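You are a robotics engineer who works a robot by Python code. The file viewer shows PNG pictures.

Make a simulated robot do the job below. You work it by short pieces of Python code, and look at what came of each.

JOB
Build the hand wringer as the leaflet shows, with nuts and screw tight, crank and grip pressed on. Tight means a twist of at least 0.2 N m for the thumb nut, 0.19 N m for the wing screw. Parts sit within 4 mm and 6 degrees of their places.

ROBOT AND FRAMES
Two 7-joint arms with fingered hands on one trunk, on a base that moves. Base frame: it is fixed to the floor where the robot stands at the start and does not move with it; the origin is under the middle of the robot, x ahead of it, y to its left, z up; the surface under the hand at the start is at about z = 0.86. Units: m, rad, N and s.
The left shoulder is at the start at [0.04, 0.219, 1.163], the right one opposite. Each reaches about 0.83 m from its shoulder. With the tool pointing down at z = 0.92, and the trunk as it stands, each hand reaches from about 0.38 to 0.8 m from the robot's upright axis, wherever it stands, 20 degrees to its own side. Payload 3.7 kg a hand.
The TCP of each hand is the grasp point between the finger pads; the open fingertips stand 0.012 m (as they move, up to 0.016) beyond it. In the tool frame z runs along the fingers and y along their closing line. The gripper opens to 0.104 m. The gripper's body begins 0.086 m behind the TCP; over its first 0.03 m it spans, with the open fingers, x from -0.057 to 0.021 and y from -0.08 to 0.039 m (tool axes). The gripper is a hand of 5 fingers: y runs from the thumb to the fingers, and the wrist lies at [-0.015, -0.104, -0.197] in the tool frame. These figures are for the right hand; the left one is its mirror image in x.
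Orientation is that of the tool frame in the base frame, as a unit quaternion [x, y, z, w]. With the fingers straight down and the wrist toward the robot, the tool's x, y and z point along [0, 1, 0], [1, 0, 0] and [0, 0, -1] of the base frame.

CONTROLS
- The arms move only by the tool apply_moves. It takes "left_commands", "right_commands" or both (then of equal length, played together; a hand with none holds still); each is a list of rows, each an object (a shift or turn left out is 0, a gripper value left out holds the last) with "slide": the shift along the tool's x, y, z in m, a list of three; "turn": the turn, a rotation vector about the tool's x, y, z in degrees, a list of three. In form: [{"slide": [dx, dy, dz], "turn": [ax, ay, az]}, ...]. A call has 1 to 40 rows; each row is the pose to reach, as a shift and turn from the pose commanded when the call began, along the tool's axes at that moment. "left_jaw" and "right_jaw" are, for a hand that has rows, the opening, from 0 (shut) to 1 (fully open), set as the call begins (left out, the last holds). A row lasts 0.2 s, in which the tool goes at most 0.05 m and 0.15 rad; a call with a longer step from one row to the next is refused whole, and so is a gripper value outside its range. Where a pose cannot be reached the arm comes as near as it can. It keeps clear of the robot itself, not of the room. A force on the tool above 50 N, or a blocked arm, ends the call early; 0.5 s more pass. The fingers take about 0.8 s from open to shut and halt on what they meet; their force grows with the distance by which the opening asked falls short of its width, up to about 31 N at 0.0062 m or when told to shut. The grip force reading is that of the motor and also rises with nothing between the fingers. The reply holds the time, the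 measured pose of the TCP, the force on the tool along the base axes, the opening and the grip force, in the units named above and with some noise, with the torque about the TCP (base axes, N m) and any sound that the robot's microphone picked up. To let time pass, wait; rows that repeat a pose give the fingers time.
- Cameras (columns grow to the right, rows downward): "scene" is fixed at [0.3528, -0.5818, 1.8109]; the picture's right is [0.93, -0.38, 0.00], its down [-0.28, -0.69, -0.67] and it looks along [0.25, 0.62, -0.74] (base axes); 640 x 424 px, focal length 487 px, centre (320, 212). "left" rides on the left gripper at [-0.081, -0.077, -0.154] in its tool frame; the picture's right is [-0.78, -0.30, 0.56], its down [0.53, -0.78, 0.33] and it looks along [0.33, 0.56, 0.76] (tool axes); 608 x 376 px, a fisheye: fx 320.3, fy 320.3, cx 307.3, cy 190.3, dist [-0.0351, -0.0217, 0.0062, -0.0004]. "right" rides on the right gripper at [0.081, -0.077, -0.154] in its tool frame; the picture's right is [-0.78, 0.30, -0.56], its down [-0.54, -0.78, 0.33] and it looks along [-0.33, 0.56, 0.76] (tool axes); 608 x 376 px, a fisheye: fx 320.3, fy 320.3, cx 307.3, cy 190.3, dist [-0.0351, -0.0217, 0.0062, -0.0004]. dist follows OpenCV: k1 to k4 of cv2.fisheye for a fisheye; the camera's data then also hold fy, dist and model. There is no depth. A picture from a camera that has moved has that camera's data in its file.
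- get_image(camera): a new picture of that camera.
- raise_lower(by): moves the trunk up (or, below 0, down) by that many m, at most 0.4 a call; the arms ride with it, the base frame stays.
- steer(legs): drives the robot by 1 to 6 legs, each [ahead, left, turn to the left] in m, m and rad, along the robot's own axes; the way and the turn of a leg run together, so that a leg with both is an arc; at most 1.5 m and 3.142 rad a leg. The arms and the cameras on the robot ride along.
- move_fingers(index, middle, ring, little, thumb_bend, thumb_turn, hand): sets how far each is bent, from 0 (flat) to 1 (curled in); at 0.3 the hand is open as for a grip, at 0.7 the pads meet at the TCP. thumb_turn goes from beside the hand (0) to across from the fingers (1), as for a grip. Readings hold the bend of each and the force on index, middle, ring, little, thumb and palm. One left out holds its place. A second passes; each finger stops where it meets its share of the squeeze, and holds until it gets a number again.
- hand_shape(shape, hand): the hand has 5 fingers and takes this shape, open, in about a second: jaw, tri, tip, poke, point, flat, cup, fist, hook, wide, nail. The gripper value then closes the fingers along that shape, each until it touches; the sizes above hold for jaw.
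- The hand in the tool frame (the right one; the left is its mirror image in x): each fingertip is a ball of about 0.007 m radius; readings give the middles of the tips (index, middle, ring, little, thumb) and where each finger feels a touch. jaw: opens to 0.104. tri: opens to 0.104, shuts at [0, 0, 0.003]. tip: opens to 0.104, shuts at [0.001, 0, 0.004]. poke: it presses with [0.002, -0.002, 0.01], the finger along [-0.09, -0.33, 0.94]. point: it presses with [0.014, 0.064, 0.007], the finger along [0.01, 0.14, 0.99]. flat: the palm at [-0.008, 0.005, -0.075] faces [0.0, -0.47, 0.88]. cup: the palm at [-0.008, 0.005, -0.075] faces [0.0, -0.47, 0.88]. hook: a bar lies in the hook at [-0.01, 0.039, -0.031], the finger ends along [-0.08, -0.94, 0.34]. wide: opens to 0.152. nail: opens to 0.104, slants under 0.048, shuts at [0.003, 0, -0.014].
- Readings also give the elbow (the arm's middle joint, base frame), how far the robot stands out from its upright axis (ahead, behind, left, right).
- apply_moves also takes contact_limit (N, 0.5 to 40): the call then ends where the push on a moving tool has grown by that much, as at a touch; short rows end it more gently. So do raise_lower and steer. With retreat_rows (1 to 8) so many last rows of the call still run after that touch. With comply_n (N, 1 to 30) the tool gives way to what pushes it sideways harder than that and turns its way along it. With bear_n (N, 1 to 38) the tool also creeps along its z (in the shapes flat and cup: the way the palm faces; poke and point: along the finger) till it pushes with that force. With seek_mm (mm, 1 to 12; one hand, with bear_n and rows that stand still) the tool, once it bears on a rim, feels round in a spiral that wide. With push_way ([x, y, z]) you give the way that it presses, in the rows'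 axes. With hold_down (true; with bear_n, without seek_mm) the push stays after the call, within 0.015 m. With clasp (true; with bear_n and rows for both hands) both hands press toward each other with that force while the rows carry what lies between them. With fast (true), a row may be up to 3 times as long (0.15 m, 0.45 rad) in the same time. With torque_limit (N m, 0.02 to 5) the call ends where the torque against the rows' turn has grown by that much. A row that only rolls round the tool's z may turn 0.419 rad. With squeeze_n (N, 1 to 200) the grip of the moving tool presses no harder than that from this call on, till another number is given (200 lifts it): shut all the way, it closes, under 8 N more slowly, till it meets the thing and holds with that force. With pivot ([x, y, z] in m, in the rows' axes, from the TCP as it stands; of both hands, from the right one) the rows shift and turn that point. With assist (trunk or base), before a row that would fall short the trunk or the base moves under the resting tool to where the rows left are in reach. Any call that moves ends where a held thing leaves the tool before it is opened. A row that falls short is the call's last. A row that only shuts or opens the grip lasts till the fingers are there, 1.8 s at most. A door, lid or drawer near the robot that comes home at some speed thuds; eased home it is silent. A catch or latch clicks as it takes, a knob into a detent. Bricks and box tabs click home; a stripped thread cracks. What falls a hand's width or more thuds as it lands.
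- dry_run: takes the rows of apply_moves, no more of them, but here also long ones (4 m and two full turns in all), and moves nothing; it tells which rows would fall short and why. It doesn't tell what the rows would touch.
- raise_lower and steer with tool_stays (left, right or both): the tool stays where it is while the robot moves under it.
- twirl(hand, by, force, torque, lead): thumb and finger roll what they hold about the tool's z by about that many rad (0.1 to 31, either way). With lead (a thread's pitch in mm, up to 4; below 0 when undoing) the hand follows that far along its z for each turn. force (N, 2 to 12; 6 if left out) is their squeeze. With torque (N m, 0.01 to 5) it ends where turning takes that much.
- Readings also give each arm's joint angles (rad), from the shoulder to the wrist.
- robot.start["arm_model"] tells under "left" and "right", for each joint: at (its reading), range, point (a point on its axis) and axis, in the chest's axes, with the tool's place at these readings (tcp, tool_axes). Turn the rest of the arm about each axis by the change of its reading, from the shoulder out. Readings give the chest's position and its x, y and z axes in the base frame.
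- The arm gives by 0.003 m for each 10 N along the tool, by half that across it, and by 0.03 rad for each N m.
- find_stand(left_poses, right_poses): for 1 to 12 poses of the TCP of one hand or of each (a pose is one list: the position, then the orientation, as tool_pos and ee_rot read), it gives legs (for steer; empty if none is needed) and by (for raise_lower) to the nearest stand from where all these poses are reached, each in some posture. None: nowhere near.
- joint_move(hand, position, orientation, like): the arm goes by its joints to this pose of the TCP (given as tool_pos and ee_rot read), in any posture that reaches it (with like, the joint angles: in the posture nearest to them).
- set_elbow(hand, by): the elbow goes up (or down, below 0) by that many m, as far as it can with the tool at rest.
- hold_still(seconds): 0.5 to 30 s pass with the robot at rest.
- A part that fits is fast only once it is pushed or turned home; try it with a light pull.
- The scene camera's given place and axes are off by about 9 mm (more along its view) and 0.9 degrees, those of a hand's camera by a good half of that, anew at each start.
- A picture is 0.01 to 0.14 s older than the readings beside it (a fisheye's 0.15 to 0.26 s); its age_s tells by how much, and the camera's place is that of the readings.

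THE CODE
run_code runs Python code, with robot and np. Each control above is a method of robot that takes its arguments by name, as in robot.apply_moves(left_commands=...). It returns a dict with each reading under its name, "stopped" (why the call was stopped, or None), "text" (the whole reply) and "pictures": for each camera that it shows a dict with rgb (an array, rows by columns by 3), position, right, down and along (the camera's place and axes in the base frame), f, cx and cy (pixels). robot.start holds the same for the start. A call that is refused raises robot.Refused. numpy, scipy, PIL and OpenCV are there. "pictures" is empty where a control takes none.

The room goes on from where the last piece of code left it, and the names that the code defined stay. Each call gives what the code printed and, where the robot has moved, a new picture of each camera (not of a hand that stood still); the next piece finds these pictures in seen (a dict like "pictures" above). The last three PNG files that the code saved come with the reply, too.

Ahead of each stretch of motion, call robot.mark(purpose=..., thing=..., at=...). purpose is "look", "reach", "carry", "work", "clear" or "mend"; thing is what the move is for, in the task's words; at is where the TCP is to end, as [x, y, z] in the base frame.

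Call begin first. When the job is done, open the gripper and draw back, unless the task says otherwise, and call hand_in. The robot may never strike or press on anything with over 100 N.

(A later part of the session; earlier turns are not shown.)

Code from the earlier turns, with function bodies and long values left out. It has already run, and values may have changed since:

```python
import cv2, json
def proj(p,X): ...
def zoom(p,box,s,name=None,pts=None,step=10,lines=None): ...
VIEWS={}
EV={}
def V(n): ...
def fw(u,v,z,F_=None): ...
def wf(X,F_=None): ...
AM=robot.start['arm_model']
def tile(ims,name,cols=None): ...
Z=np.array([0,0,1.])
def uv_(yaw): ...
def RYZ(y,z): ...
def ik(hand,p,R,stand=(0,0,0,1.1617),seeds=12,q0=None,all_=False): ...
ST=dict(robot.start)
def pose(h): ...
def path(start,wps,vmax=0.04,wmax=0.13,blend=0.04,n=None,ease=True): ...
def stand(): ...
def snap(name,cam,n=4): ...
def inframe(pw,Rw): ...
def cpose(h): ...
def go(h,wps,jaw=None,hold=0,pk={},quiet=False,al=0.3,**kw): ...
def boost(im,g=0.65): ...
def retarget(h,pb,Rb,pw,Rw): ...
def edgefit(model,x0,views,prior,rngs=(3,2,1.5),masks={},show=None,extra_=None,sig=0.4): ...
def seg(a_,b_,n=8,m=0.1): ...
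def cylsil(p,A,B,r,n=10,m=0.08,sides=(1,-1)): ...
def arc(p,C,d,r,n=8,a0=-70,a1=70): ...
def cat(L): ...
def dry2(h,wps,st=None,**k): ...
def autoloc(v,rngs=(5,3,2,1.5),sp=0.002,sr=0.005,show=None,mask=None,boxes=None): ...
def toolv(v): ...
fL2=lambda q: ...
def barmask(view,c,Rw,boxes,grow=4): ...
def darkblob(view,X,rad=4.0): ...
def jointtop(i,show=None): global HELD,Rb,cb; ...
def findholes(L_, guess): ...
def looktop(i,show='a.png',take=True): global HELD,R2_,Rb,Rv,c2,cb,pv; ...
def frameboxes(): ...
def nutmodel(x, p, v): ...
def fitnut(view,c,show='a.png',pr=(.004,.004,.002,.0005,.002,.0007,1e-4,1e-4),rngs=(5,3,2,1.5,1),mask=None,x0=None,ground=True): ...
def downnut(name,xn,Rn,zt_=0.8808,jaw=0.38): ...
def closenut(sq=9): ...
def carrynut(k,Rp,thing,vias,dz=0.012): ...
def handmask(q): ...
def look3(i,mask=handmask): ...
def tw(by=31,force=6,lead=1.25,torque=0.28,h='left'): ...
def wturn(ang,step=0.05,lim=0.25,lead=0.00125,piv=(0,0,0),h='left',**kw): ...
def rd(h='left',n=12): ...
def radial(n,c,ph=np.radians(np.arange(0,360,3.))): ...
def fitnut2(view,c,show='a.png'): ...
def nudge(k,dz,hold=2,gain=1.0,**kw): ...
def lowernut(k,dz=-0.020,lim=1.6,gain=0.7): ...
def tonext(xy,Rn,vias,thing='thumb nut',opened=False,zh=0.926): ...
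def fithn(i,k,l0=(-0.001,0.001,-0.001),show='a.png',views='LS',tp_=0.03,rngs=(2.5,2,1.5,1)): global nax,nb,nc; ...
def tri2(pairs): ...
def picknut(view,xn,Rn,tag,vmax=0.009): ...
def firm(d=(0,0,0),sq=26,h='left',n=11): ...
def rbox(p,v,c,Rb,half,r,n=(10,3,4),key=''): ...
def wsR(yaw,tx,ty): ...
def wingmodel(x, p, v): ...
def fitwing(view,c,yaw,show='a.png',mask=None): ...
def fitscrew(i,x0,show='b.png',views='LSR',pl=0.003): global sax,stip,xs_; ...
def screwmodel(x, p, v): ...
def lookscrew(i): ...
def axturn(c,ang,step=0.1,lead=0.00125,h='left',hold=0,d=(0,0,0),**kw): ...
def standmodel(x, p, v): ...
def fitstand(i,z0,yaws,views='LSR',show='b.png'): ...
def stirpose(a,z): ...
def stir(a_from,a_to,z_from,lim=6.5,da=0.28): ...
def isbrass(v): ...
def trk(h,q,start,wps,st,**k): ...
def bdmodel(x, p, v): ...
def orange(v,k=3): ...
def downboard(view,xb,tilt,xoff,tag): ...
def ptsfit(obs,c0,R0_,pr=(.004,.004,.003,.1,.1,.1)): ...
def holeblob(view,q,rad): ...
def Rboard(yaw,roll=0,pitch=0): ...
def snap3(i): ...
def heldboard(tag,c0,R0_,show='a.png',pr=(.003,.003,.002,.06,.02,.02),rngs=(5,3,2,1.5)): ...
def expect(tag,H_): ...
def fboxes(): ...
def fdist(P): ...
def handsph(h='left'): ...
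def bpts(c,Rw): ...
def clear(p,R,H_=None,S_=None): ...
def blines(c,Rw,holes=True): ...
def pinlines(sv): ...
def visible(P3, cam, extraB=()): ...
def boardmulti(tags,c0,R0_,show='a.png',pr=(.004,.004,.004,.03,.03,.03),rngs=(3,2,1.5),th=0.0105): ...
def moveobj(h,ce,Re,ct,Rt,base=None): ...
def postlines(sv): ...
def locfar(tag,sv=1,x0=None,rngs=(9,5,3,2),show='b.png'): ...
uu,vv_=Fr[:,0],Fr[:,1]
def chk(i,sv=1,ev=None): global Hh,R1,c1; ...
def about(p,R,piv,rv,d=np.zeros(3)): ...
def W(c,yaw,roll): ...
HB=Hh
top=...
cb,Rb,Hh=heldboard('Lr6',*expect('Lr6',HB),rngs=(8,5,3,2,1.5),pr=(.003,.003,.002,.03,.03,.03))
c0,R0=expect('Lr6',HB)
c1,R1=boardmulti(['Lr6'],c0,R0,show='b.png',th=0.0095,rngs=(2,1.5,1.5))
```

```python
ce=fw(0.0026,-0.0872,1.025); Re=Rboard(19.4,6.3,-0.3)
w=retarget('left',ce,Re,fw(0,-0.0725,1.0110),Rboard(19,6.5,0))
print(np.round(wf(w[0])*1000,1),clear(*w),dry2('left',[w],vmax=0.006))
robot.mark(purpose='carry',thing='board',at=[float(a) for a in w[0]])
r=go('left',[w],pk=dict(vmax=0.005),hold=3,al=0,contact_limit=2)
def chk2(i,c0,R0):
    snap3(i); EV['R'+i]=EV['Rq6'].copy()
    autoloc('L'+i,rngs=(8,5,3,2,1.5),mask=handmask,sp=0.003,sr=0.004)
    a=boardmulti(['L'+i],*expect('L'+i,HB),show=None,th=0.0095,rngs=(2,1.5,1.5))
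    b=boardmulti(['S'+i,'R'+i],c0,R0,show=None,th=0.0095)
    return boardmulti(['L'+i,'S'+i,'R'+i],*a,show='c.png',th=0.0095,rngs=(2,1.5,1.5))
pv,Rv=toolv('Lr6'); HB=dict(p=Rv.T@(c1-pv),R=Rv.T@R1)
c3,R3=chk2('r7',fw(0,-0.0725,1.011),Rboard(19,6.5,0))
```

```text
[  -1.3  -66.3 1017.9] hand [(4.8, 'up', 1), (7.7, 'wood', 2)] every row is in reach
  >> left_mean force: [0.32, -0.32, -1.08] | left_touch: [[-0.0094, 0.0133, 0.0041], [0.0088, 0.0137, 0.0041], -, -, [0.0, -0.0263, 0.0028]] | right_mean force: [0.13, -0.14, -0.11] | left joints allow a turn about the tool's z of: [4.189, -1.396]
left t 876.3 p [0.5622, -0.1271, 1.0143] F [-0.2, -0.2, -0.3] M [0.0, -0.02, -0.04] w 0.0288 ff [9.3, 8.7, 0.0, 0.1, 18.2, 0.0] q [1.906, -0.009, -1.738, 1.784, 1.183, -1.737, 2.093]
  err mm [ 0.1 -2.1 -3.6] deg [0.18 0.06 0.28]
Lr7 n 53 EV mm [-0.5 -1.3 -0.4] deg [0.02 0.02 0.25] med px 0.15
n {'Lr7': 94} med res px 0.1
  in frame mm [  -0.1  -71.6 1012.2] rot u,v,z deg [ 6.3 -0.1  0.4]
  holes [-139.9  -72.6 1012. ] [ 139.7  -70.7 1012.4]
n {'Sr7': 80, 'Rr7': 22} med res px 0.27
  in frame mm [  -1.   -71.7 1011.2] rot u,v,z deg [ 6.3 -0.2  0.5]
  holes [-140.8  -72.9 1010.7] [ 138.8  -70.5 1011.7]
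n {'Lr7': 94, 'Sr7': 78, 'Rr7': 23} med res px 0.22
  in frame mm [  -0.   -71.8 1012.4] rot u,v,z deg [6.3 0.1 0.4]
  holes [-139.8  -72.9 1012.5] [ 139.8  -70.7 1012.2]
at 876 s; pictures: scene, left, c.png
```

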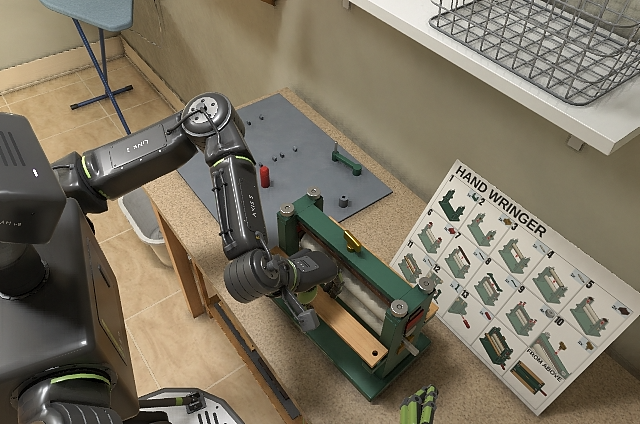

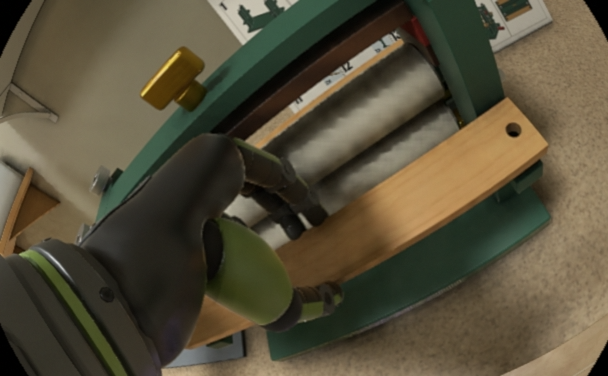

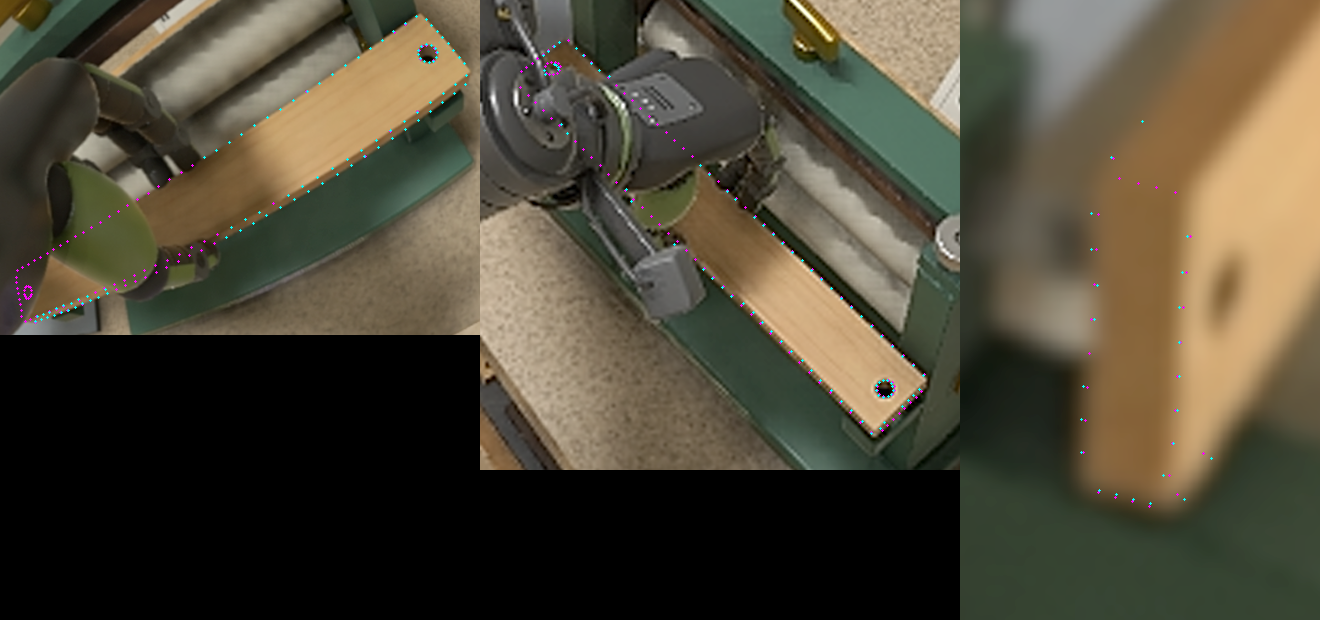

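```python
p,R=cpose('left'); pm,Rm=pose('left')
w1=about(p,R,pm,-0.42*Z,0.0003*uu-0.0004*vv_-0.003*Z)
w2=(w1[0]-0.008*Z,w1[1])
robot.mark(purpose='carry',thing='board',at=[float(a) for a in w2[0]-0.006*Z])
r=go('left',[w1,w2],pk=dict(vmax=0.002,blend=0),hold=2,al=0,contact_limit=2)
c3,R3=chk2('r8',fw(0,-0.0722,1.002),Rboard(19,6.5,0))
```

```text
>> left_mean force: [0.27, 0.23, -0.93] | left_touch: [[-0.0102, 0.0142, 0.004], [0.009, 0.014, 0.0046], -, -, [-0.0008, -0.0255, 0.0038]] | right_mean force: [0.0, 0.1, -0.09] | left joints allow a turn about the tool's z of: [4.363, -1.396]
left t 878.3 p [0.5624, -0.1266, 1.0041] F [0.9, -0.7, -1.0] M [-0.04, -0.01, -0.02] w 0.0288 ff [9.5, 9.2, 0.0, 0.1, 17.9, 0.1] q [1.888, -0.012, -1.754, 1.792, 1.162, -1.728, 2.103]
  err mm [0.5 0.9 0.8] deg [ 0.03  0.01 -0.06]
Lr8 n 53 EV mm [ 0.  -0.6  0.3] deg [-0.1   0.08  0.14] med px 0.16
n {'Lr8': 94} med res px 0.07
  in frame mm [  -0.7  -72.1 1002.2] rot u,v,z deg [ 6.3 -0.3 -0.1]
  holes [-140.5  -71.7 1001.6] [ 139.1  -72.5 1002.8]
n {'Sr8': 84, 'Rr8': 23} med res px 0.35
  in frame mm [  -1.1  -72.2 1000.5] rot u,v,z deg [ 6.8 -0.2  0.3]
  holes [-140.9  -72.7  999.9] [ 138.7  -71.6 1001.1]
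n {'Lr8': 94, 'Sr8': 82, 'Rr8': 23} med res px 0.23
  in frame mm [  -0.2  -71.9 1001.7] rot u,v,z deg [6.8 0.  0. ]
  holes [-140.   -71.9 1001.8] [ 139.6  -71.8 1001.6]
at 878 s; pictures: scene, left, c.png
```

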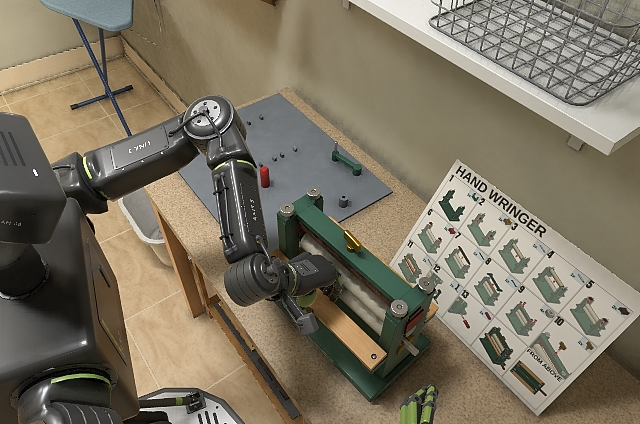

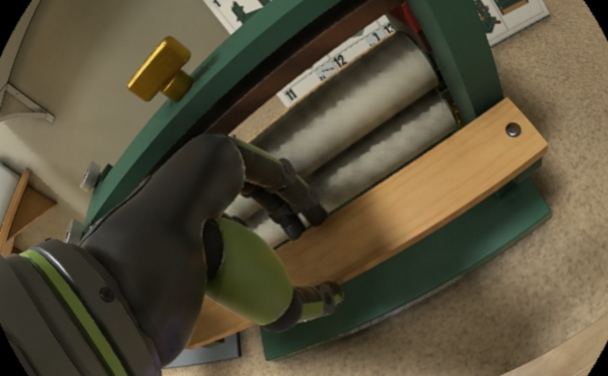

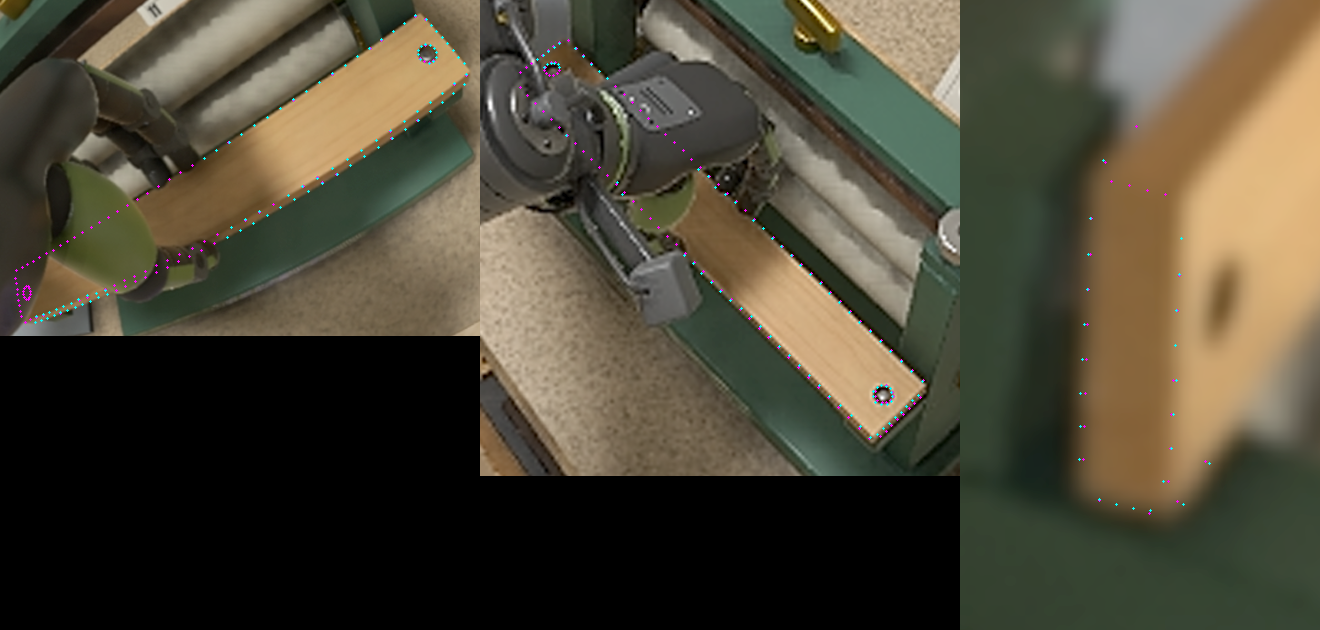

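```python
p,R=cpose('left'); pm,Rm=pose('left')
w=about(p,R,pm,-1.0*uu,0.0004*vv_-0.007*Z)
r=go('left',[w],pk=dict(vmax=0.002,blend=0),hold=1,al=0,contact_limit=2.5); print(ST['left_touch'])
p,R=cpose('left')
robot.mark(purpose='clear',thing='board',at=[float(a) for a in p+0.06*Z-0.03*vv_])
r=go('left',[(p-0.0068*vv_,R)],pk=dict(n=2),jaw=0.45,hold=2,al=0); print(ST['left_fingertips'],ST['left_touch'])
```

```text
STOPPED: stopped in row 4 (left hand): the force on the tool changed by as much as was asked; the commanded pose now lies on the row's line, as far along as the tool got
  >> left_touch: [[-0.0103, 0.0149, 0.0039], [0.0094, 0.015, 0.0052], -, -, [0.0006, -0.0243, 0.0026]] | left joints allow a turn about the tool's z of: [4.363, -1.396] | stopped in row 4 (left hand): the force on the tool changed by as much as was asked; the commanded pose now lies on the row's line, as far along as the tool got
left t 879.6 p [0.5611, -0.1263, 1.0026] F [2.3, 0.9, -1.4] M [0.02, -0.02, 0.03] w 0.0286 ff [9.8, 9.9, 0.0, 0.0, 17.4, 0.1] q [1.88, -0.01, -1.752, 1.787, 1.166, -1.723, 2.098]
  err mm [-1.2  1.1  6.3] deg [ 0.11 -0.32 -0.32]
[[-0.0103, 0.0149, 0.0039], [0.0094, 0.015, 0.0052], None, None, [0.0006, -0.0243, 0.0026]]
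  >> left_mean force: [0.64, 0.19, 0.07] | right_mean force: [-0.16, -0.24, 0.39] | left joints allow a turn about the tool's z of: [4.363, -1.396]
left t 880.9 p [0.555, -0.1293, 1.0016] F [-0.2, 0.6, 0.2] M [0.01, 0.0, -0.04] w 0.0479 ff [0.1, 0.0, 0.0, 0.0, 0.1, 0.0] q [1.88, -0.017, -1.747, 1.799, 1.169, -1.735, 2.114]
  err mm [ 0.3 -0.8 -1. ] deg [-0.  0. -0.]
[[-0.0095, 0.031, 0.0038], [0.0097, 0.0312, 0.0044], [0.0247, -0.0058, -0.0572], [0.0375, -0.0092, -0.064], [-0.0003, -0.0324, 0.0029]] [[-0.0103, 0.0149, 0.0039], [0.0094, 0.015, 0.0052], None, None, [0.0006, -0.0243, 0.0026]]
at 881 s; pictures: scene, left
```

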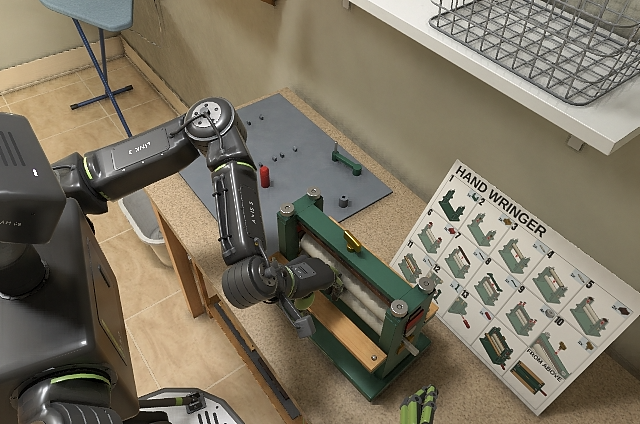

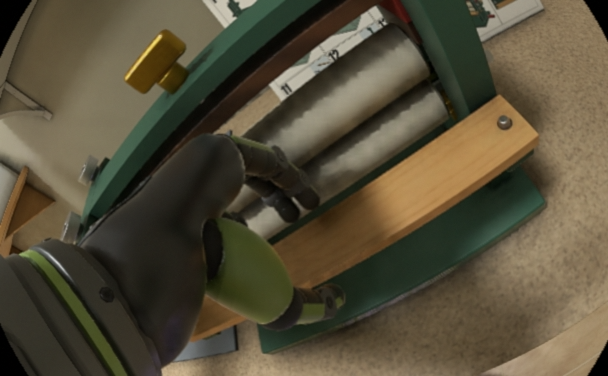

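```python
snap3('r9'); EV['Rr9']=EV['Rq6'].copy()
autoloc('Lr9',rngs=(8,5,3,2,1.5),mask=handmask,sp=0.003,sr=0.004)
a=boardmulti(['Lr9'],fw(0,-0.071,0.994),Rboard(19),show=None,th=0.0095,rngs=(4,3,2,1.5))
b=boardmulti(['Sr9','Rr9'],fw(0,-0.071,0.994),Rboard(19),show='c.png',th=0.0095)
ims=[]
for n,c,w,s in(('Sr9',fw(0.17,0,0.978),22,11),('Rr9',fw(0.17,0,0.978),30,8),('Sr9',np.array([0.82,0.325,0.89]),24,10),('Lr5',np.array([0.82,0.325,0.89]),42,5.7)):
    vv=dict(V(n)); vv['rgb']=boost(vv['rgb'],0.7); q=proj(vv,c[None])[0]
    ims.append(zoom(vv,(int(q[0]-w),int(q[1]-w),int(q[0]+w),int(q[1]+w)),s))
tile(ims,'a.png',2)
print(len(VIEWS),list(VIEWS))
```

```text
Lr9 n 54 EV mm [-1.8 -0.8  0.6] deg [-0.15  0.17  0.01] med px 0.18
n {'Lr9': 86} med res px 0.08
  in frame mm [ -0.6 -71.5 995.9] rot u,v,z deg [-0.3 -0.2 -0.2]
  holes [-140.4  -70.9  995.5] [139.2 -72.  996.4]
n {'Sr9': 73, 'Rr9': 18} med res px 0.33
  in frame mm [ -1.2 -70.1 992.6] rot u,v,z deg [-1.4 -0.5  0.1]
  holes [-141.   -70.3  991.3] [138.6 -69.9 993.9]
363 ['S0', 'R0', 'L0', 'R2', 'L2', 'S2', 'R3', 'L3', 'R4', 'S3', 'R5', 'S5', 'R6', 'S6', 'R7', 'R8', 'R9', 'S9', 'L4', 'S10', 'L5', 'L6', 'S11', 'R10', 'L7', 'R11', 'S12', 'L8', 'R12', 'L9', 'R13', 'L10', 'S13', 'R14', 'L11', 'R15', 'L12', 'L13', 'S14', 'R16', 'L14', 'S15', 'R17', 'L15', 'S16', 'R18', 'L16', 'S17', 'L17', 'S18', 'R19', 'S19', 'R20', 'L18', 'L19', 'S20', 'L20', 'L21', 'R21', 'S21', 'L22', 'R22', 'S22', 'Lb5', 'Rb5', 'Sb5', 'Lb6', 'Lb7', 'Lb8', 'Lb9', 'Rb9', 'Sb9', 'Lb10', 'Lb11', 'Rb11', 'Lb12', 'Rb12', 'Lb13', 'Rb13', 'Lc1', 'Sc1', 'Rc1', 'Lc2', 'Lc3', 'Lc4', 'Rc4', 'Sc4', 'Lc5', 'Rc5', 'Sc5', 'Lc6', 'Rc6', 'Sc6', 'Lc7', 'Rc7', 'Sc7', 'Lc8', 'Rc8', 'Sc8', 'Lc9', 'Lc10', 'Rc10', 'Sc10', 'Ld1', 'Sd1', 'Rd1', 'Ld2', 'Ld3', 'Rd3', 'Sd3',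 'Ld4', 'Rd4', 'Sd4', 'Le1', 'Se1', 'Le2', 'Le3', 'Re3', 'Se3', 'Le4', 'Re4', 'Se4', 'Lf1', 'Sf1', 'Rf1', 'Lf2', 'Lf3', 'Rf3', 'Sf3', 'Lf4', 'Rf4', 'Sf4', 'Lf5', 'Rf5', 'Sf5', 'Lf6', 'Rf6', 'Sf6', 'Lg1', 'Sg1', 'Rg1', 'Lg2', 'Lg3', 'Rg3', 'Sg3', 'Lg4', 'Rg4', 'Sg4', 'Lg5', 'Rg5', 'Sg5', 'Lh1', 'Sh1', 'Rh1', 'Lh2', 'Lh3', 'Rh3', 'Sh3', 'Lh4', 'Rh4', 'Sh4', 'Lh5', 'Rh5', 'Sh5', 'Lh6', 'Rh6', 'Sh6', 'Lh7', 'Rh7', 'Sh7', 'Lh8', 'Rh8', 'Sh8', 'Li1', 'Ri1', 'Si1', 'Si1b', 'Sh8b', 'Li2', 'Ri2', 'Si2', 'Li3', 'Li4', 'Li5', 'Lj1', 'Sj1', 'Lj2', 'Lj3', 'Rj3', 'Sj3', 'Lj4', 'Rj4', 'Sj4', 'Lj5', 'Rj5', 'Sj5', 'Lj6', 'Rj6', 'Sj6', 'Lj7', 'Rj7', 'Sj7', 'Lj8', 'Rj8', 'Sj8', 'Lj9', 'Rj9', 'Sj9', 'Lk0', 'Rk0', 'Sk0', 'Sk0b', 'Lk1', 'Lk2', 'Lk3', 'Lk4', 'Rk4', 'Sk4', 'Lk5', 'Rk5', 'Sk5', 'Lk6', 'Rk6', 'Sk6', 'Lk7', 'Rk7', 'Sk7', 'Lk8', 'Rk8', 'Sk8', 'Lk9', 'Rk9', 'Sk9', 'Sk9b', 'Ll1', 'Rl1', 'Sl1', 'Lm1', 'Sm1', 'Lm2', 'Lm3', 'Rm3', 'Sm3', 'Lm4', 'Rm4', 'Sm4', 'Lm5', 'Rm5', 'Sm5', 'Lm6', 'Rm6', 'Sm6', 'Lm7', 'Rm7', 'Sm7', 'Ln1', 'Sn1', 'Rn1', 'Ln2', 'Ln3', 'Sn3', 'Ln4', 'Rn4', 'Sn4', 'Ln5', 'Rn5', 'Sn5', 'Ln6', 'Rn6', 'Sn6', 'Ln7', 'Rn7', 'Sn7', 'Ln8', 'Rn8', 'Sn8', 'Ln9', 'Rn9', 'Sn9', 'Lo1', 'Ro1', 'So1', 'Lo2', 'Ro2', 'So2', 'Lo3', 'Ro3', 'So3', 'Lo4', 'Ro4', 'So4', 'Lo5', 'Ro5', 'So5', 'Lo6', 'Ro6', 'So6', 'Lo7', 'Ro7', 'So7', 'Lo8', 'Ro8', 'So8', 'Lo9', 'Ro9', 'So9', 'Lp1', 'Sp1', 'Rp1', 'Lp2', 'Lp3', 'Lp4', 'Lp5', 'Rp5', 'Sp5', 'Lp6', 'Rp6', 'Sp6', 'Lq1', 'Rq1', 'Sq1', 'Lq2', 'Rq2', 'Sq2', 'Lq3', 'Lq4', 'Lq5', 'Lq6', 'Rq6', 'Sq6', 'Lq7', 'Rq7', 'Sq7', 'Lq8', 'Rq8', 'Sq8', 'Lq9', 'Rq9', 'Sq9', 'Lqa', 'Rqa', 'Sqa', 'Lqb', 'Rqb', 'Sqb', 'Lr0', 'Lr1', 'Lr2', 'Lr3', 'Lr4', 'Lr5', 'Lr6', 'Rr6', 'Sr6', 'Lr7', 'Rr7', 'Sr7', 'Lr8', 'Rr8', 'Sr8', 'Lr9', 'Rr9', 'Sr9']
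at 881 s; pictures: c.png, a.png
```

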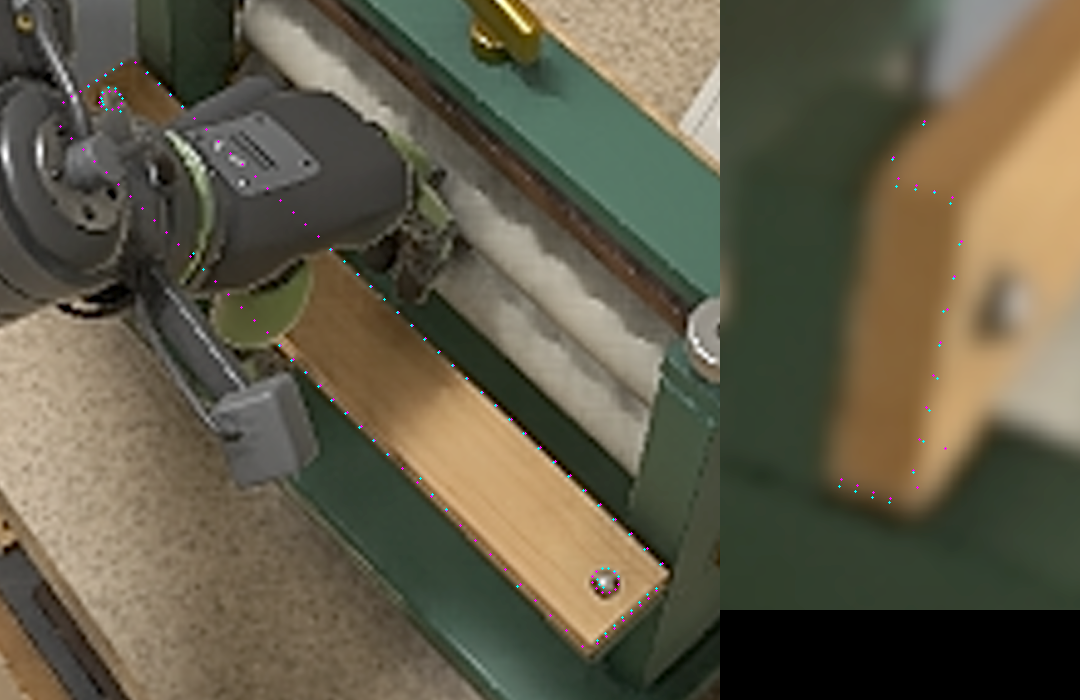

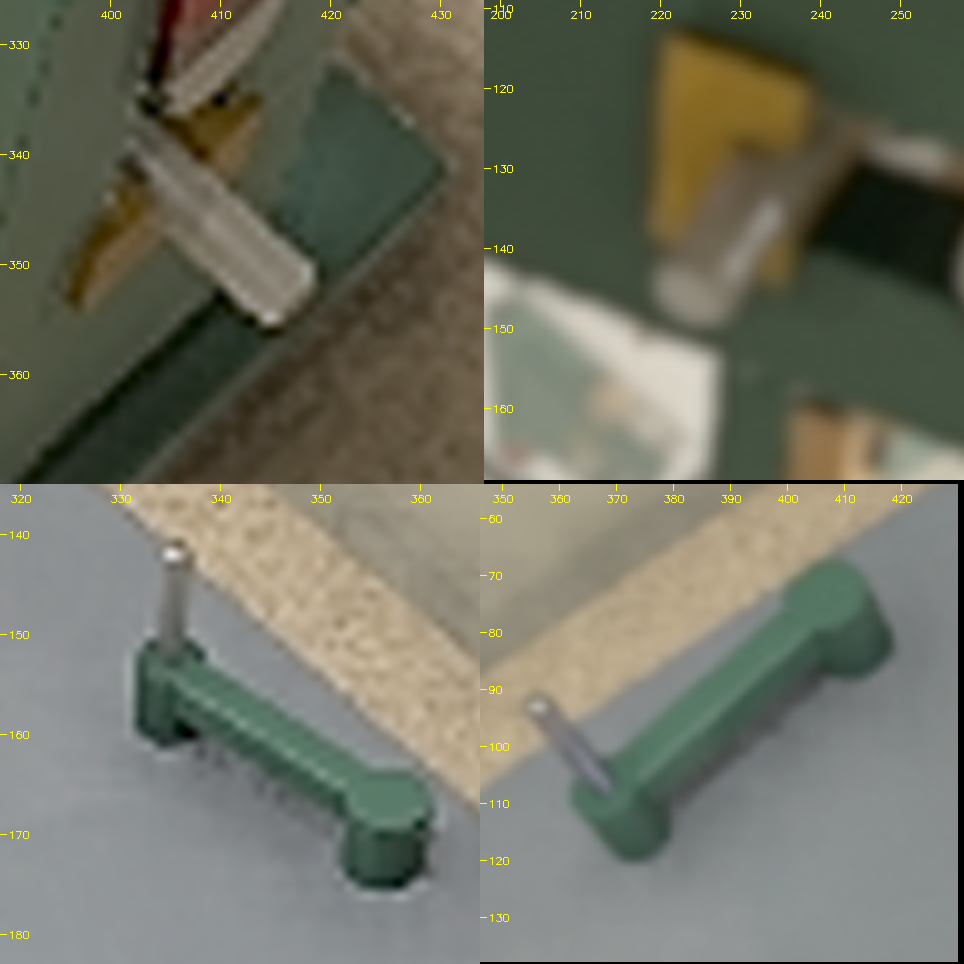

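```python
def bestviews(c,n=6,cams='LR',minang=20):
    out=[]
    for k in VIEWS:
        if k[0] not in cams: continue
        try: v=V(k)
        except Exception: continue
        d=c-v['position']
        if d@v['along']<0.02: continue
        q=proj(v,c[None])[0]
        if 25<q[0]<585 and 25<q[1]<350 and (k[0]!='L' or handmask(q[None])[0]): out.append((np.linalg.norm(d),k,d/np.linalg.norm(d)))
    out.sort(key=lambda o:o[0]); return out[:n]
ck=np.array([0.82,0.32,0.89])
B=bestviews(ck,16); print([(round(d,3),k,np.round(e,2).tolist()) for d,k,e in B])
ims=[]
for d,k,e in B[:12]:
    vv=dict(V(k)); vv['rgb']=boost(vv['rgb'],0.7); q=proj(vv,ck[None])[0]; w=0.07/d*320
    im=zoom(vv,(int(q[0]-w),int(q[1]-w),int(q[0]+w),int(q[1]+w)),330/(2*w),step=0); cv2.putText(im,k,(5,15),0,0.5,(255,255,0),1); ims.append(im)
tile(ims,'a.png',4)
```

```text
[(np.float64(0.238), 'Lc2', [0.04, 0.77, -0.64]), (np.float64(0.241), 'Lc3', [0.03, 0.76, -0.65]), (np.float64(0.281), 'Lc1', [0.04, 0.65, -0.76]), (np.float64(0.293), 'Lg2', [0.4, -0.43, -0.81]), (np.float64(0.306), 'L16', [0.67, -0.31, -0.67]), (np.float64(0.386), 'L11', [0.75, -0.17, -0.63]), (np.float64(0.389), 'L10', [0.76, -0.18, -0.63]), (np.float64(0.477), 'Lr5', [0.65, 0.13, -0.75]), (np.float64(0.541), 'L5', [1.0, 0.08, 0.02]), (np.float64(0.548), 'R4', [0.88, 0.48, 0.02]), (np.float64(0.549), 'L8', [0.81, 0.49, -0.31]), (np.float64(0.552), 'R3', [0.87, 0.5, 0.02]), (np.float64(0.554), 'L4', [0.99, 0.09, -0.04]), (np.float64(0.556), 'L7', [0.8, 0.48, -0.35]), (np.float64(0.59), 'R2', [0.87, 0.48, -0.08]), (np.float64(0.592), 'Lj6', [0.53, 0.52, -0.66])]
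at 881 s; pictures: a.png
```

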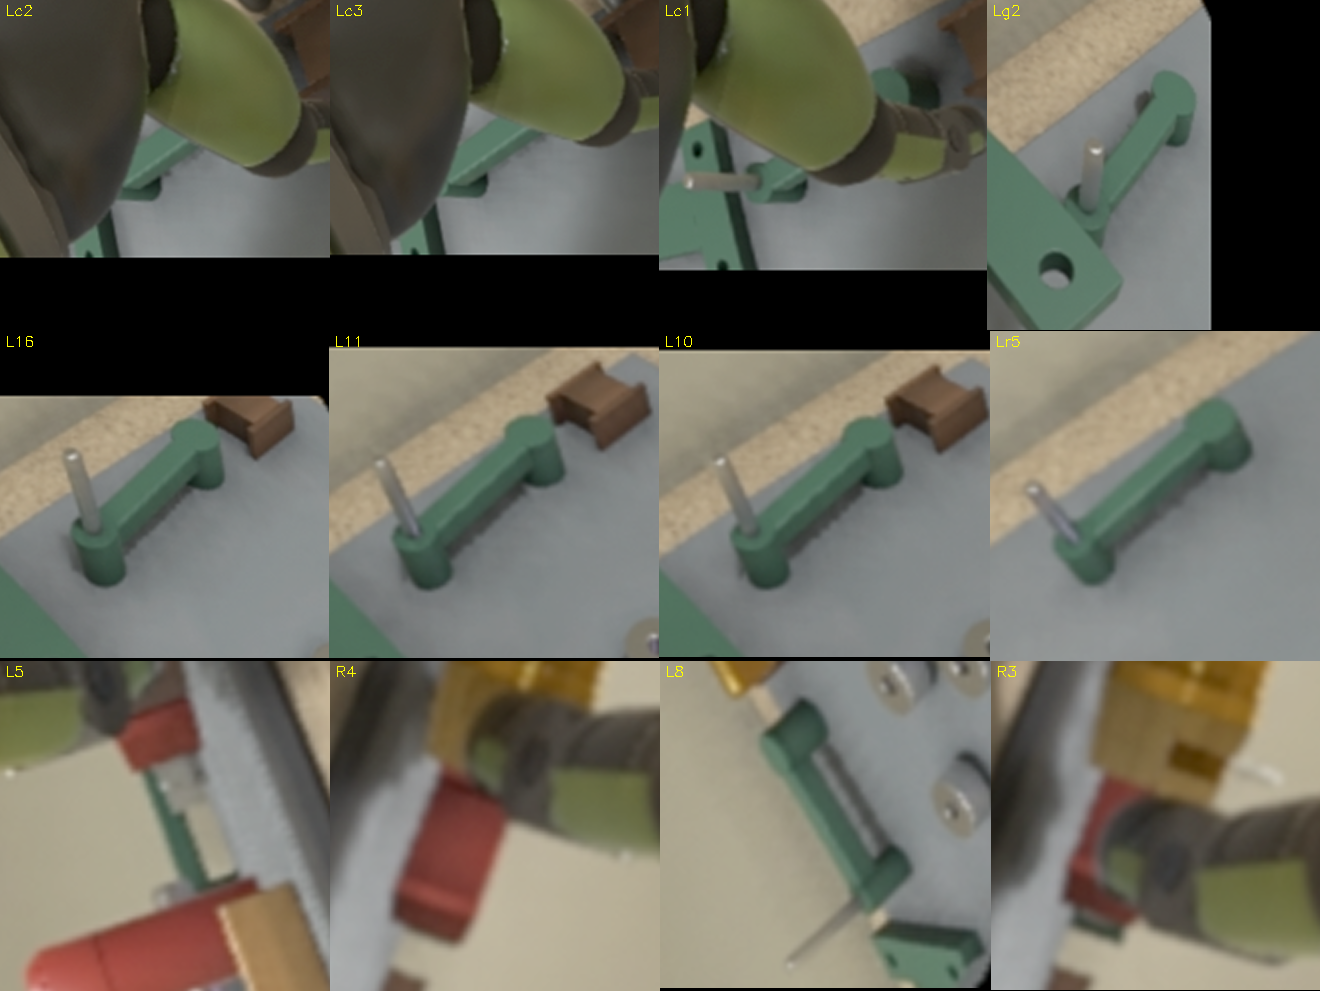

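```python
ims=[]
for n,bx,s in(('Lr6',(430,0,560,70),7),('Lqb',(410,50,530,160),6),('Lqb',(520,20,608,120),7)):
    vv=dict(V(n)); vv['rgb']=boost(vv['rgb'],0.9); ims.append(zoom(vv,bx,s,step=0))
tile(ims[1:],'a.png')
```

```text
at 881 s; pictures: a.png
```

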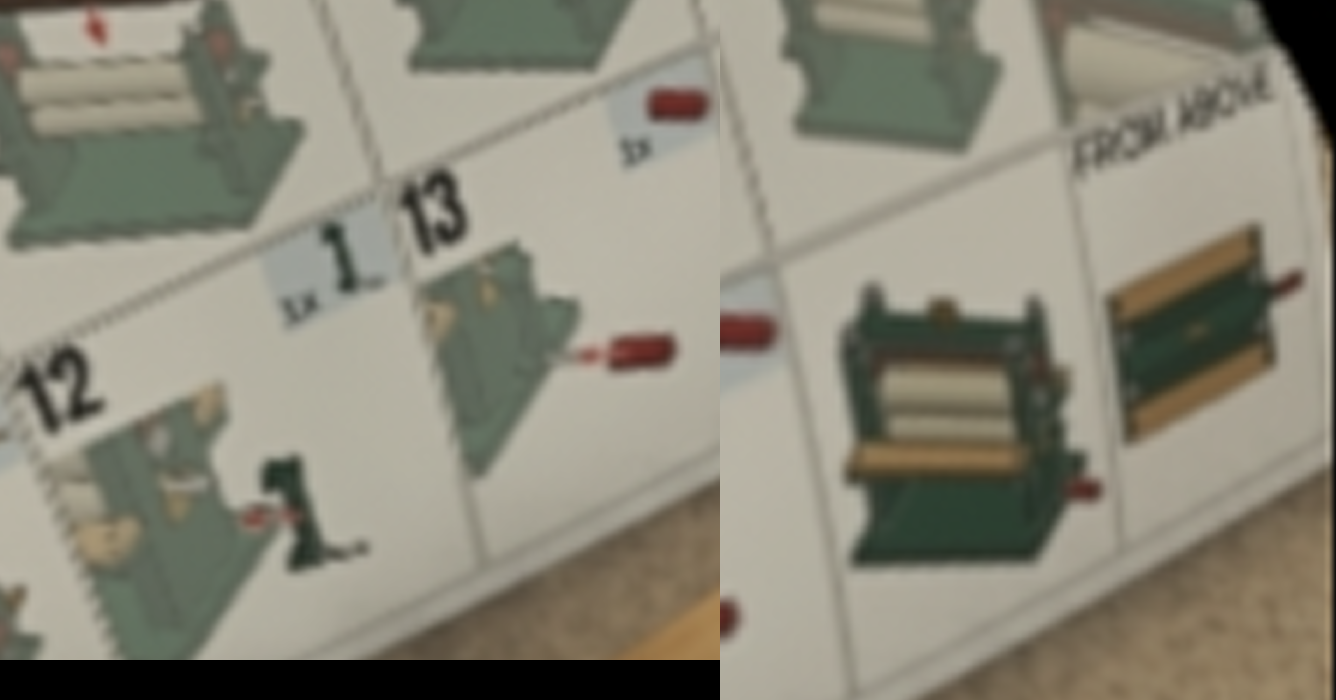

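```python
def crankedges(p,c,Rc,g,parts='hbap'):
    # c: centre of the hub's closed (outer) face; Rc columns: a (hub->boss), b, n (outward, pin direction)
    L_,rh,rb,hh,w,t,rp,lp=g; a,b,n=Rc.T; cb_=c+L_*a; E=[]; cam=p['position']; top=(cam-c)@n>0
    def free(P3,T3,C,r):
        d=P3-C; k=~((np.abs(d@b)<w/2+0.002)&((d@a)*np.sign((c+L_/2*a-C)@a)>0)&(d@n>-t-0.002)); return P3[k],T3[k]
    for C,r,key in((c,rh,'h'),(cb_,rb,'b')):
        if key not in parts: continue
        E+=cylsil(p,C-0.002*n,C-(hh-0.002)*n,r,5)
        E.append(arc(p,C-(hh-0.0005)*n,n,r-0.0003,8,*((-70,70) if top else(110,250))))
        E.append(arc(p,C-0.0005*n,n,r-0.0003,8,*((110,250) if top else(-70,70))))
    if 'a' in parts:
        s=np.sign((cam-c)@b); z0,z1=(0,-t) if top else(-t,0)
        E.append(seg(c+0.02*a-s*w/2*b+z0*n,cb_-0.018*a-s*w/2*b+z0*n,10)); E.append(seg(c+0.02*a+s*w/2*b+z1*n,cb_-0.018*a+s*w/2*b+z1*n,10)); E.append(seg(c+0.02*a+s*w/2*b+z0*n,cb_-0.018*a+s*w/2*b+z0*n,10))
    if 'p' in parts:
        E+=cylsil(p,cb_+0.003*n,cb_+(lp-0.003)*n,rp,8); E.append(arc(p,cb_+(lp-0.001)*n,n,rp-0.001,3,*((150,210) if top else(-30,30))))
    return cat(E)
def Rcrank(yaw):
    u_,v_=uv_(yaw); return np.stack([-u_,-v_,Z],1)
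hubtop=tri2([('Sr9',(356.8,166.3)),('Lr5',(406.6,73.5))]); pintop=tri2([('Sr9',(335.3,142.2)),('Lr5',(356.3,93))]); print(hubtop,pintop)
yaw0=np.degrees(np.arctan2(-(pintop[0]-hubtop[0]),pintop[1]-hubtop[1])); print(yaw0,np.linalg.norm((pintop-hubtop)[:2]))
vs=['L16','L11','L8','Lg2','Lr5','Sr9']
def cm(x,p,v):
    k=vs.index(v); off=x[12+3*k:15+3*k]
    return crankedges(p,x[:3]+off,Rcrank(np.degrees(x[3])),x[4:12])
x0=np.r_[hubtop[:2],0.893,np.radians(yaw0),0.075,0.012,0.010,0.025,0.014,0.010,0.004,0.037,np.zeros(18)]
xk=edgefit(cm,x0,vs,[.004,.004,.003,.05,.004,.002,.002,.003,.003,.003,.001,.003]+[0.0015]*18,rngs=(4,3,2,1.5),show='a.png')
print(np.round(xk[:3]*1000,1),np.degrees(xk[3]),np.round(xk[4:12]*1000,1),np.round(xk[12:]*1000,1))
```

```text
[0.8443 0.2855 0.8922] [0.8116 0.3582 0.9308]
24.24413485366564 0.07969042236970239
n {'L16': 75, 'L11': 81, 'L8': 84, 'Lg2': 61, 'Lr5': 76, 'Sr9': 77} med res px 0.18
[844.3 285.7 891. ] 23.854183592380963 [75.  12.5 13.4 22.7 13.8 17.4  0.  41.3] [ 4.1 -0.6 -1.6 -0.6  3.4  4.  -0.6  0.1 -0.   8.3 -6.  -8.2 -0.5  0.6  3.7  0.  -0.3 -0.8]
at 881 s; pictures: a.png
```

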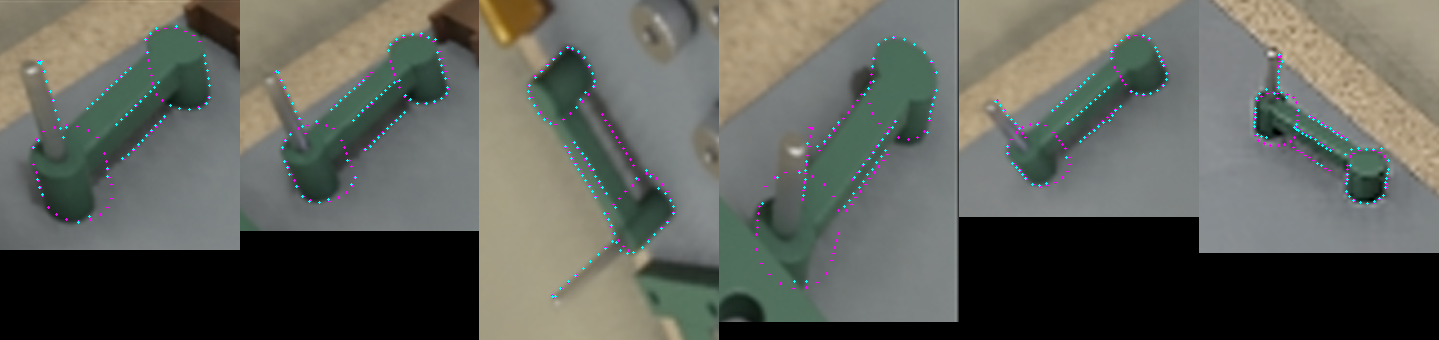

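```python
vs=['L16','L11','L8','Lr5','Sr9']
x0=np.r_[hubtop[:2],0.892,np.radians(24.2),0.080,0.012,0.010,0.024,0.014,0.010,0.0035,0.039,np.zeros(15)]
# per-view offsets first
x1=edgefit(cm,x0,vs,[.0001]*3+[.001]+[.0001]*8+[0.003]*15,rngs=(4,3,2))
xk=edgefit(cm,x1,vs,[.002,.002,.002,.02,.002,.001,.001,.002,.002,.002,.001,.002]+[0.001]*15,rngs=(2,1.5,1.2),show='a.png')
print(np.round(xk[:3]*1000,1),np.degrees(xk[3]),np.round(xk[4:12]*1000,1),np.round(xk[12:]*1000,1))
gc=np.array([0.599,0.333,0.90])
B=bestviews(gc,30); print([(round(d,3),k) for d,k,e in B])
ims=[]
for k in ['L5','Lr0','Lr4','L8','L7','L4','Sr9','R4']:
    vv=dict(V(k)); d=np.linalg.norm(vv['position']-gc); vv['rgb']=boost(vv['rgb'],0.7); q=proj(vv,gc[None])[0]; w=0.05/d*(320 if k[0]!='S' else 487)
    im=zoom(vv,(int(q[0]-w),int(q[1]-w),int(q[0]+w),int(q[1]+w)),330/(2*w),step=0); cv2.putText(im,k,(5,15),0,0.5,(255,255,0),1); ims.append(im)
tile(ims,'b.png',4)
```

```text
n {'L16': 88, 'L11': 86, 'L8': 84, 'Lr5': 90, 'Sr9': 87} med res px 0.2
n {'L16': 77, 'L11': 80, 'L8': 77, 'Lr5': 80, 'Sr9': 78} med res px 0.14
[844.3 285.6 891.8] 23.81049304510137 [79.8 12.3  9.9 23.2 13.8 17.8  4.  39. ] [ 3.3 -0.2 -1.7  1.3  2.9  1.9  2.8  1.5 -2.   2.1  0.6  0.3  0.5  0.5 -2.6]
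[(np.float64(0.167), 'L12'), (np.float64(0.221), 'Lf1'), (np.float64(0.228), 'Le1'), (np.float64(0.241), 'Lr4'), (np.float64(0.251), 'L11'), (np.float64(0.252), 'L10'), (np.float64(0.259), 'Lr0'), (np.float64(0.261), 'Lf2'), (np.float64(0.302), 'Lp1'), (np.float64(0.336), 'L4'), (np.float64(0.366), 'Lr5'), (np.float64(0.379), 'R4'), (np.float64(0.386), 'R3'), (np.float64(0.419), 'R2'), (np.float64(0.501), 'L0'), (np.float64(0.501), 'L3'), (np.float64(0.501), 'L2'), (np.float64(0.54), 'R0'), (np.float64(0.584), 'Lp5'), (np.float64(0.584), 'Lp6'), (np.float64(0.674), 'Lg4'), (np.float64(0.723), 'R8'), (np.float64(0.882), 'R14'), (np.float64(0.883), 'R13'), (np.float64(0.883), 'R9'), (np.float64(0.884), 'R11'), (np.float64(0.884), 'R12'), (np.float64(0.884), 'R10')]
at 881 s; pictures: a.png, b.png
```

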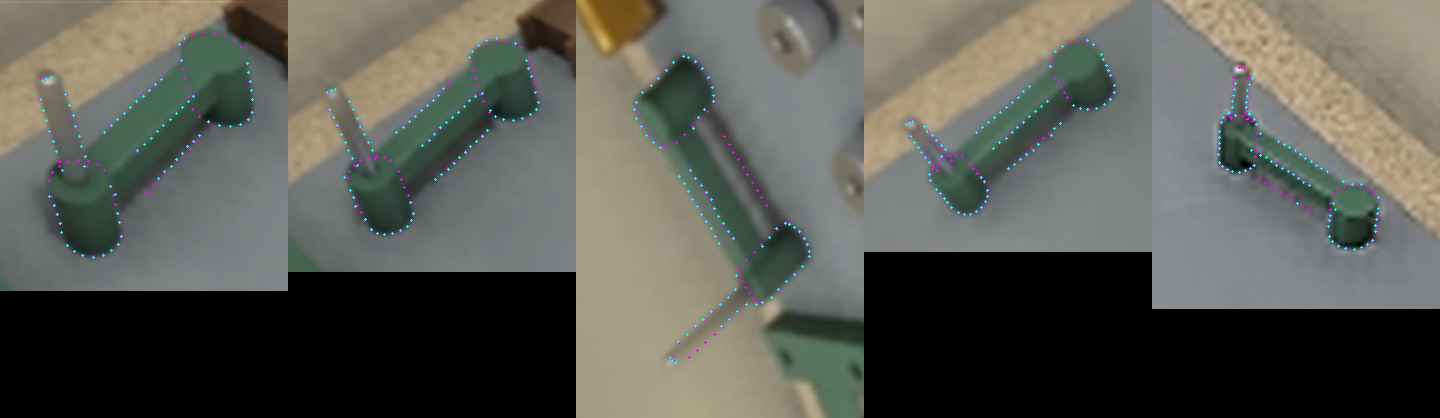

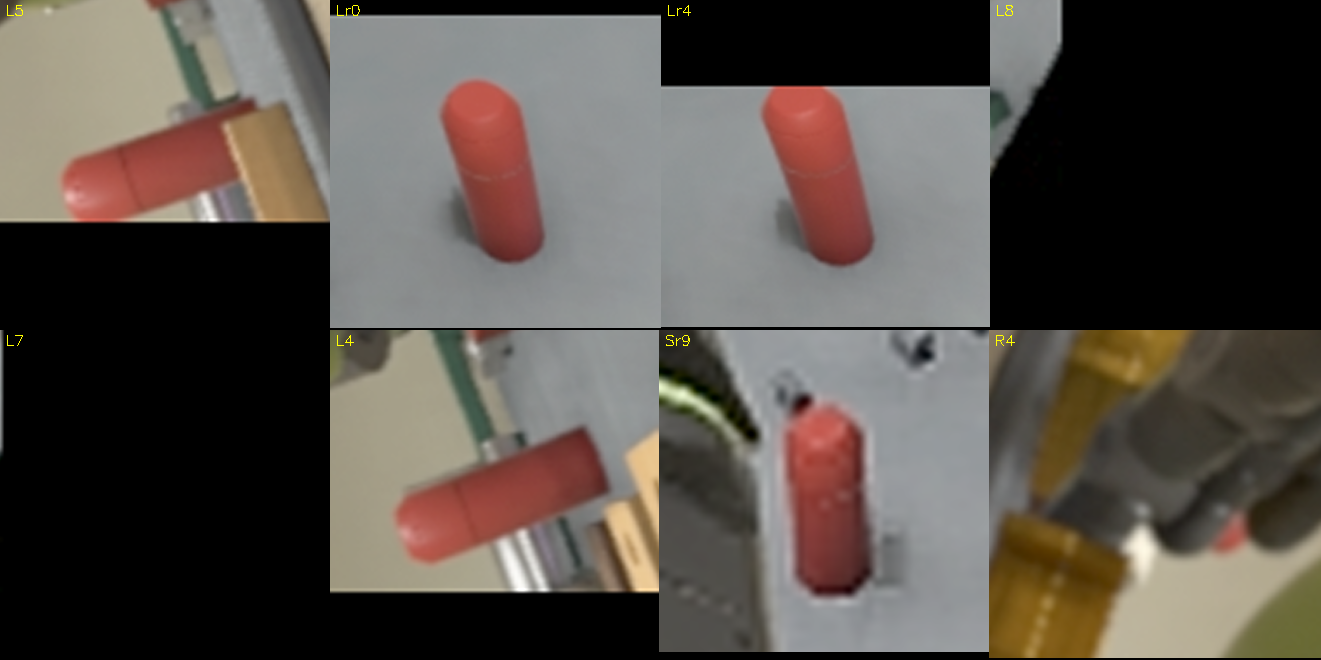

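```python
KG=np.array([0.080,0.0123,0.010,0.0235,0.014,0.0105,0.004,0.039])
kc=np.array([0.8443,0.2856,0.8918]); kR=Rcrank(23.8)
def gripL(q,a0=0.055,n0=-0.0052):
    q=np.radians(q); R=RYZ([0,-1,0],[-np.sin(q),0,-np.cos(q)]); return np.array([a0,0,n0])-0.0036*R[:,2],R
def gripR(p,n0=-0.0105):
    p=np.radians(p); R=RYZ([0,1,0],[np.sin(p),0,-np.cos(p)]); return np.array([0,0,n0])-0.0036*R[:,2],R
def tl(c,Rc,g): return c+Rc@g[0],Rc@g[1]
GL=gripL(20); GR=gripR(15)
RcF=np.stack([-Z,vv_,uu],1); print(np.linalg.det(RcF))
cF=fw(0.186,0,0.9785)
qL=np.array(ST['left_joint angles']); qR=np.array(ST['right_joint angles'])
print(np.array(AM['left']['range']).T, np.array(AM['right']['range']).T)
pk_=tl(kc,kR,GL); print(ik('left',*pk_,stand()))
print(ik('right',*tl(cF,RcF,GR),stand(),q0=qR)); print(ik('right',*tl(cF,RcF,GR),stand()))
print(pose('right'),ST['right_elbow'],ST['left_elbow'],ST['right_shape'],ST['right_fingertips'])
```

```text
0.9999999999999999
[[-1.1519 -0.4014 -2.5656  0.0349 -2.8623 -2.0071 -3.002 ]
 [ 2.9671  2.5656  2.5656  2.5133  2.8623  2.0071  3.002 ]] [[-1.1519 -0.4014 -2.5656  0.0349 -2.8623 -2.0071 -3.002 ]
 [ 2.9671  2.5656  2.5656  2.5133  2.8623  2.0071  3.002 ]]
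(np.float64(0.0), np.float64(0.68), array([ 1.1504,  0.6398, -0.7911,  0.7167,  1.041 , -0.9147,  0.4316]), array([0.4023, 0.3301, 1.0633]))
(np.float64(0.0), np.float64(0.14), array([ 1.6911,  0.7587, -2.4256,  1.0433,  0.5866,  1.113 ,  2.4251]), array([ 0.3982, -0.4951,  1.17  ]))
(np.float64(0.0), np.float64(0.53), array([ 0.7489,  0.483 , -0.0748,  1.0435,  1.7428, -1.4776,  0.1092]), array([ 0.3653, -0.4321,  0.9637]))
(array([ 0.6283, -0.4291,  1.0872]), array([[-0.3486, -0.3763,  0.8584],
       [-0.1416,  0.9265,  0.3486],
       [-0.9265, -0.0001, -0.3763]])) [0.2094, -0.5957, 1.1746] [0.4606, 0.131, 1.2466] fingers [[0.0063, 0.0361, 0.004], [-0.0107, 0.0437, 0.0044], [-0.0263, 0.0437, 0.0], [-0.0417, 0.046, -0.0135], [0.0049, -0.0363, 0.0037]]
at 881 s; pictures: none, as the robot has not moved
```

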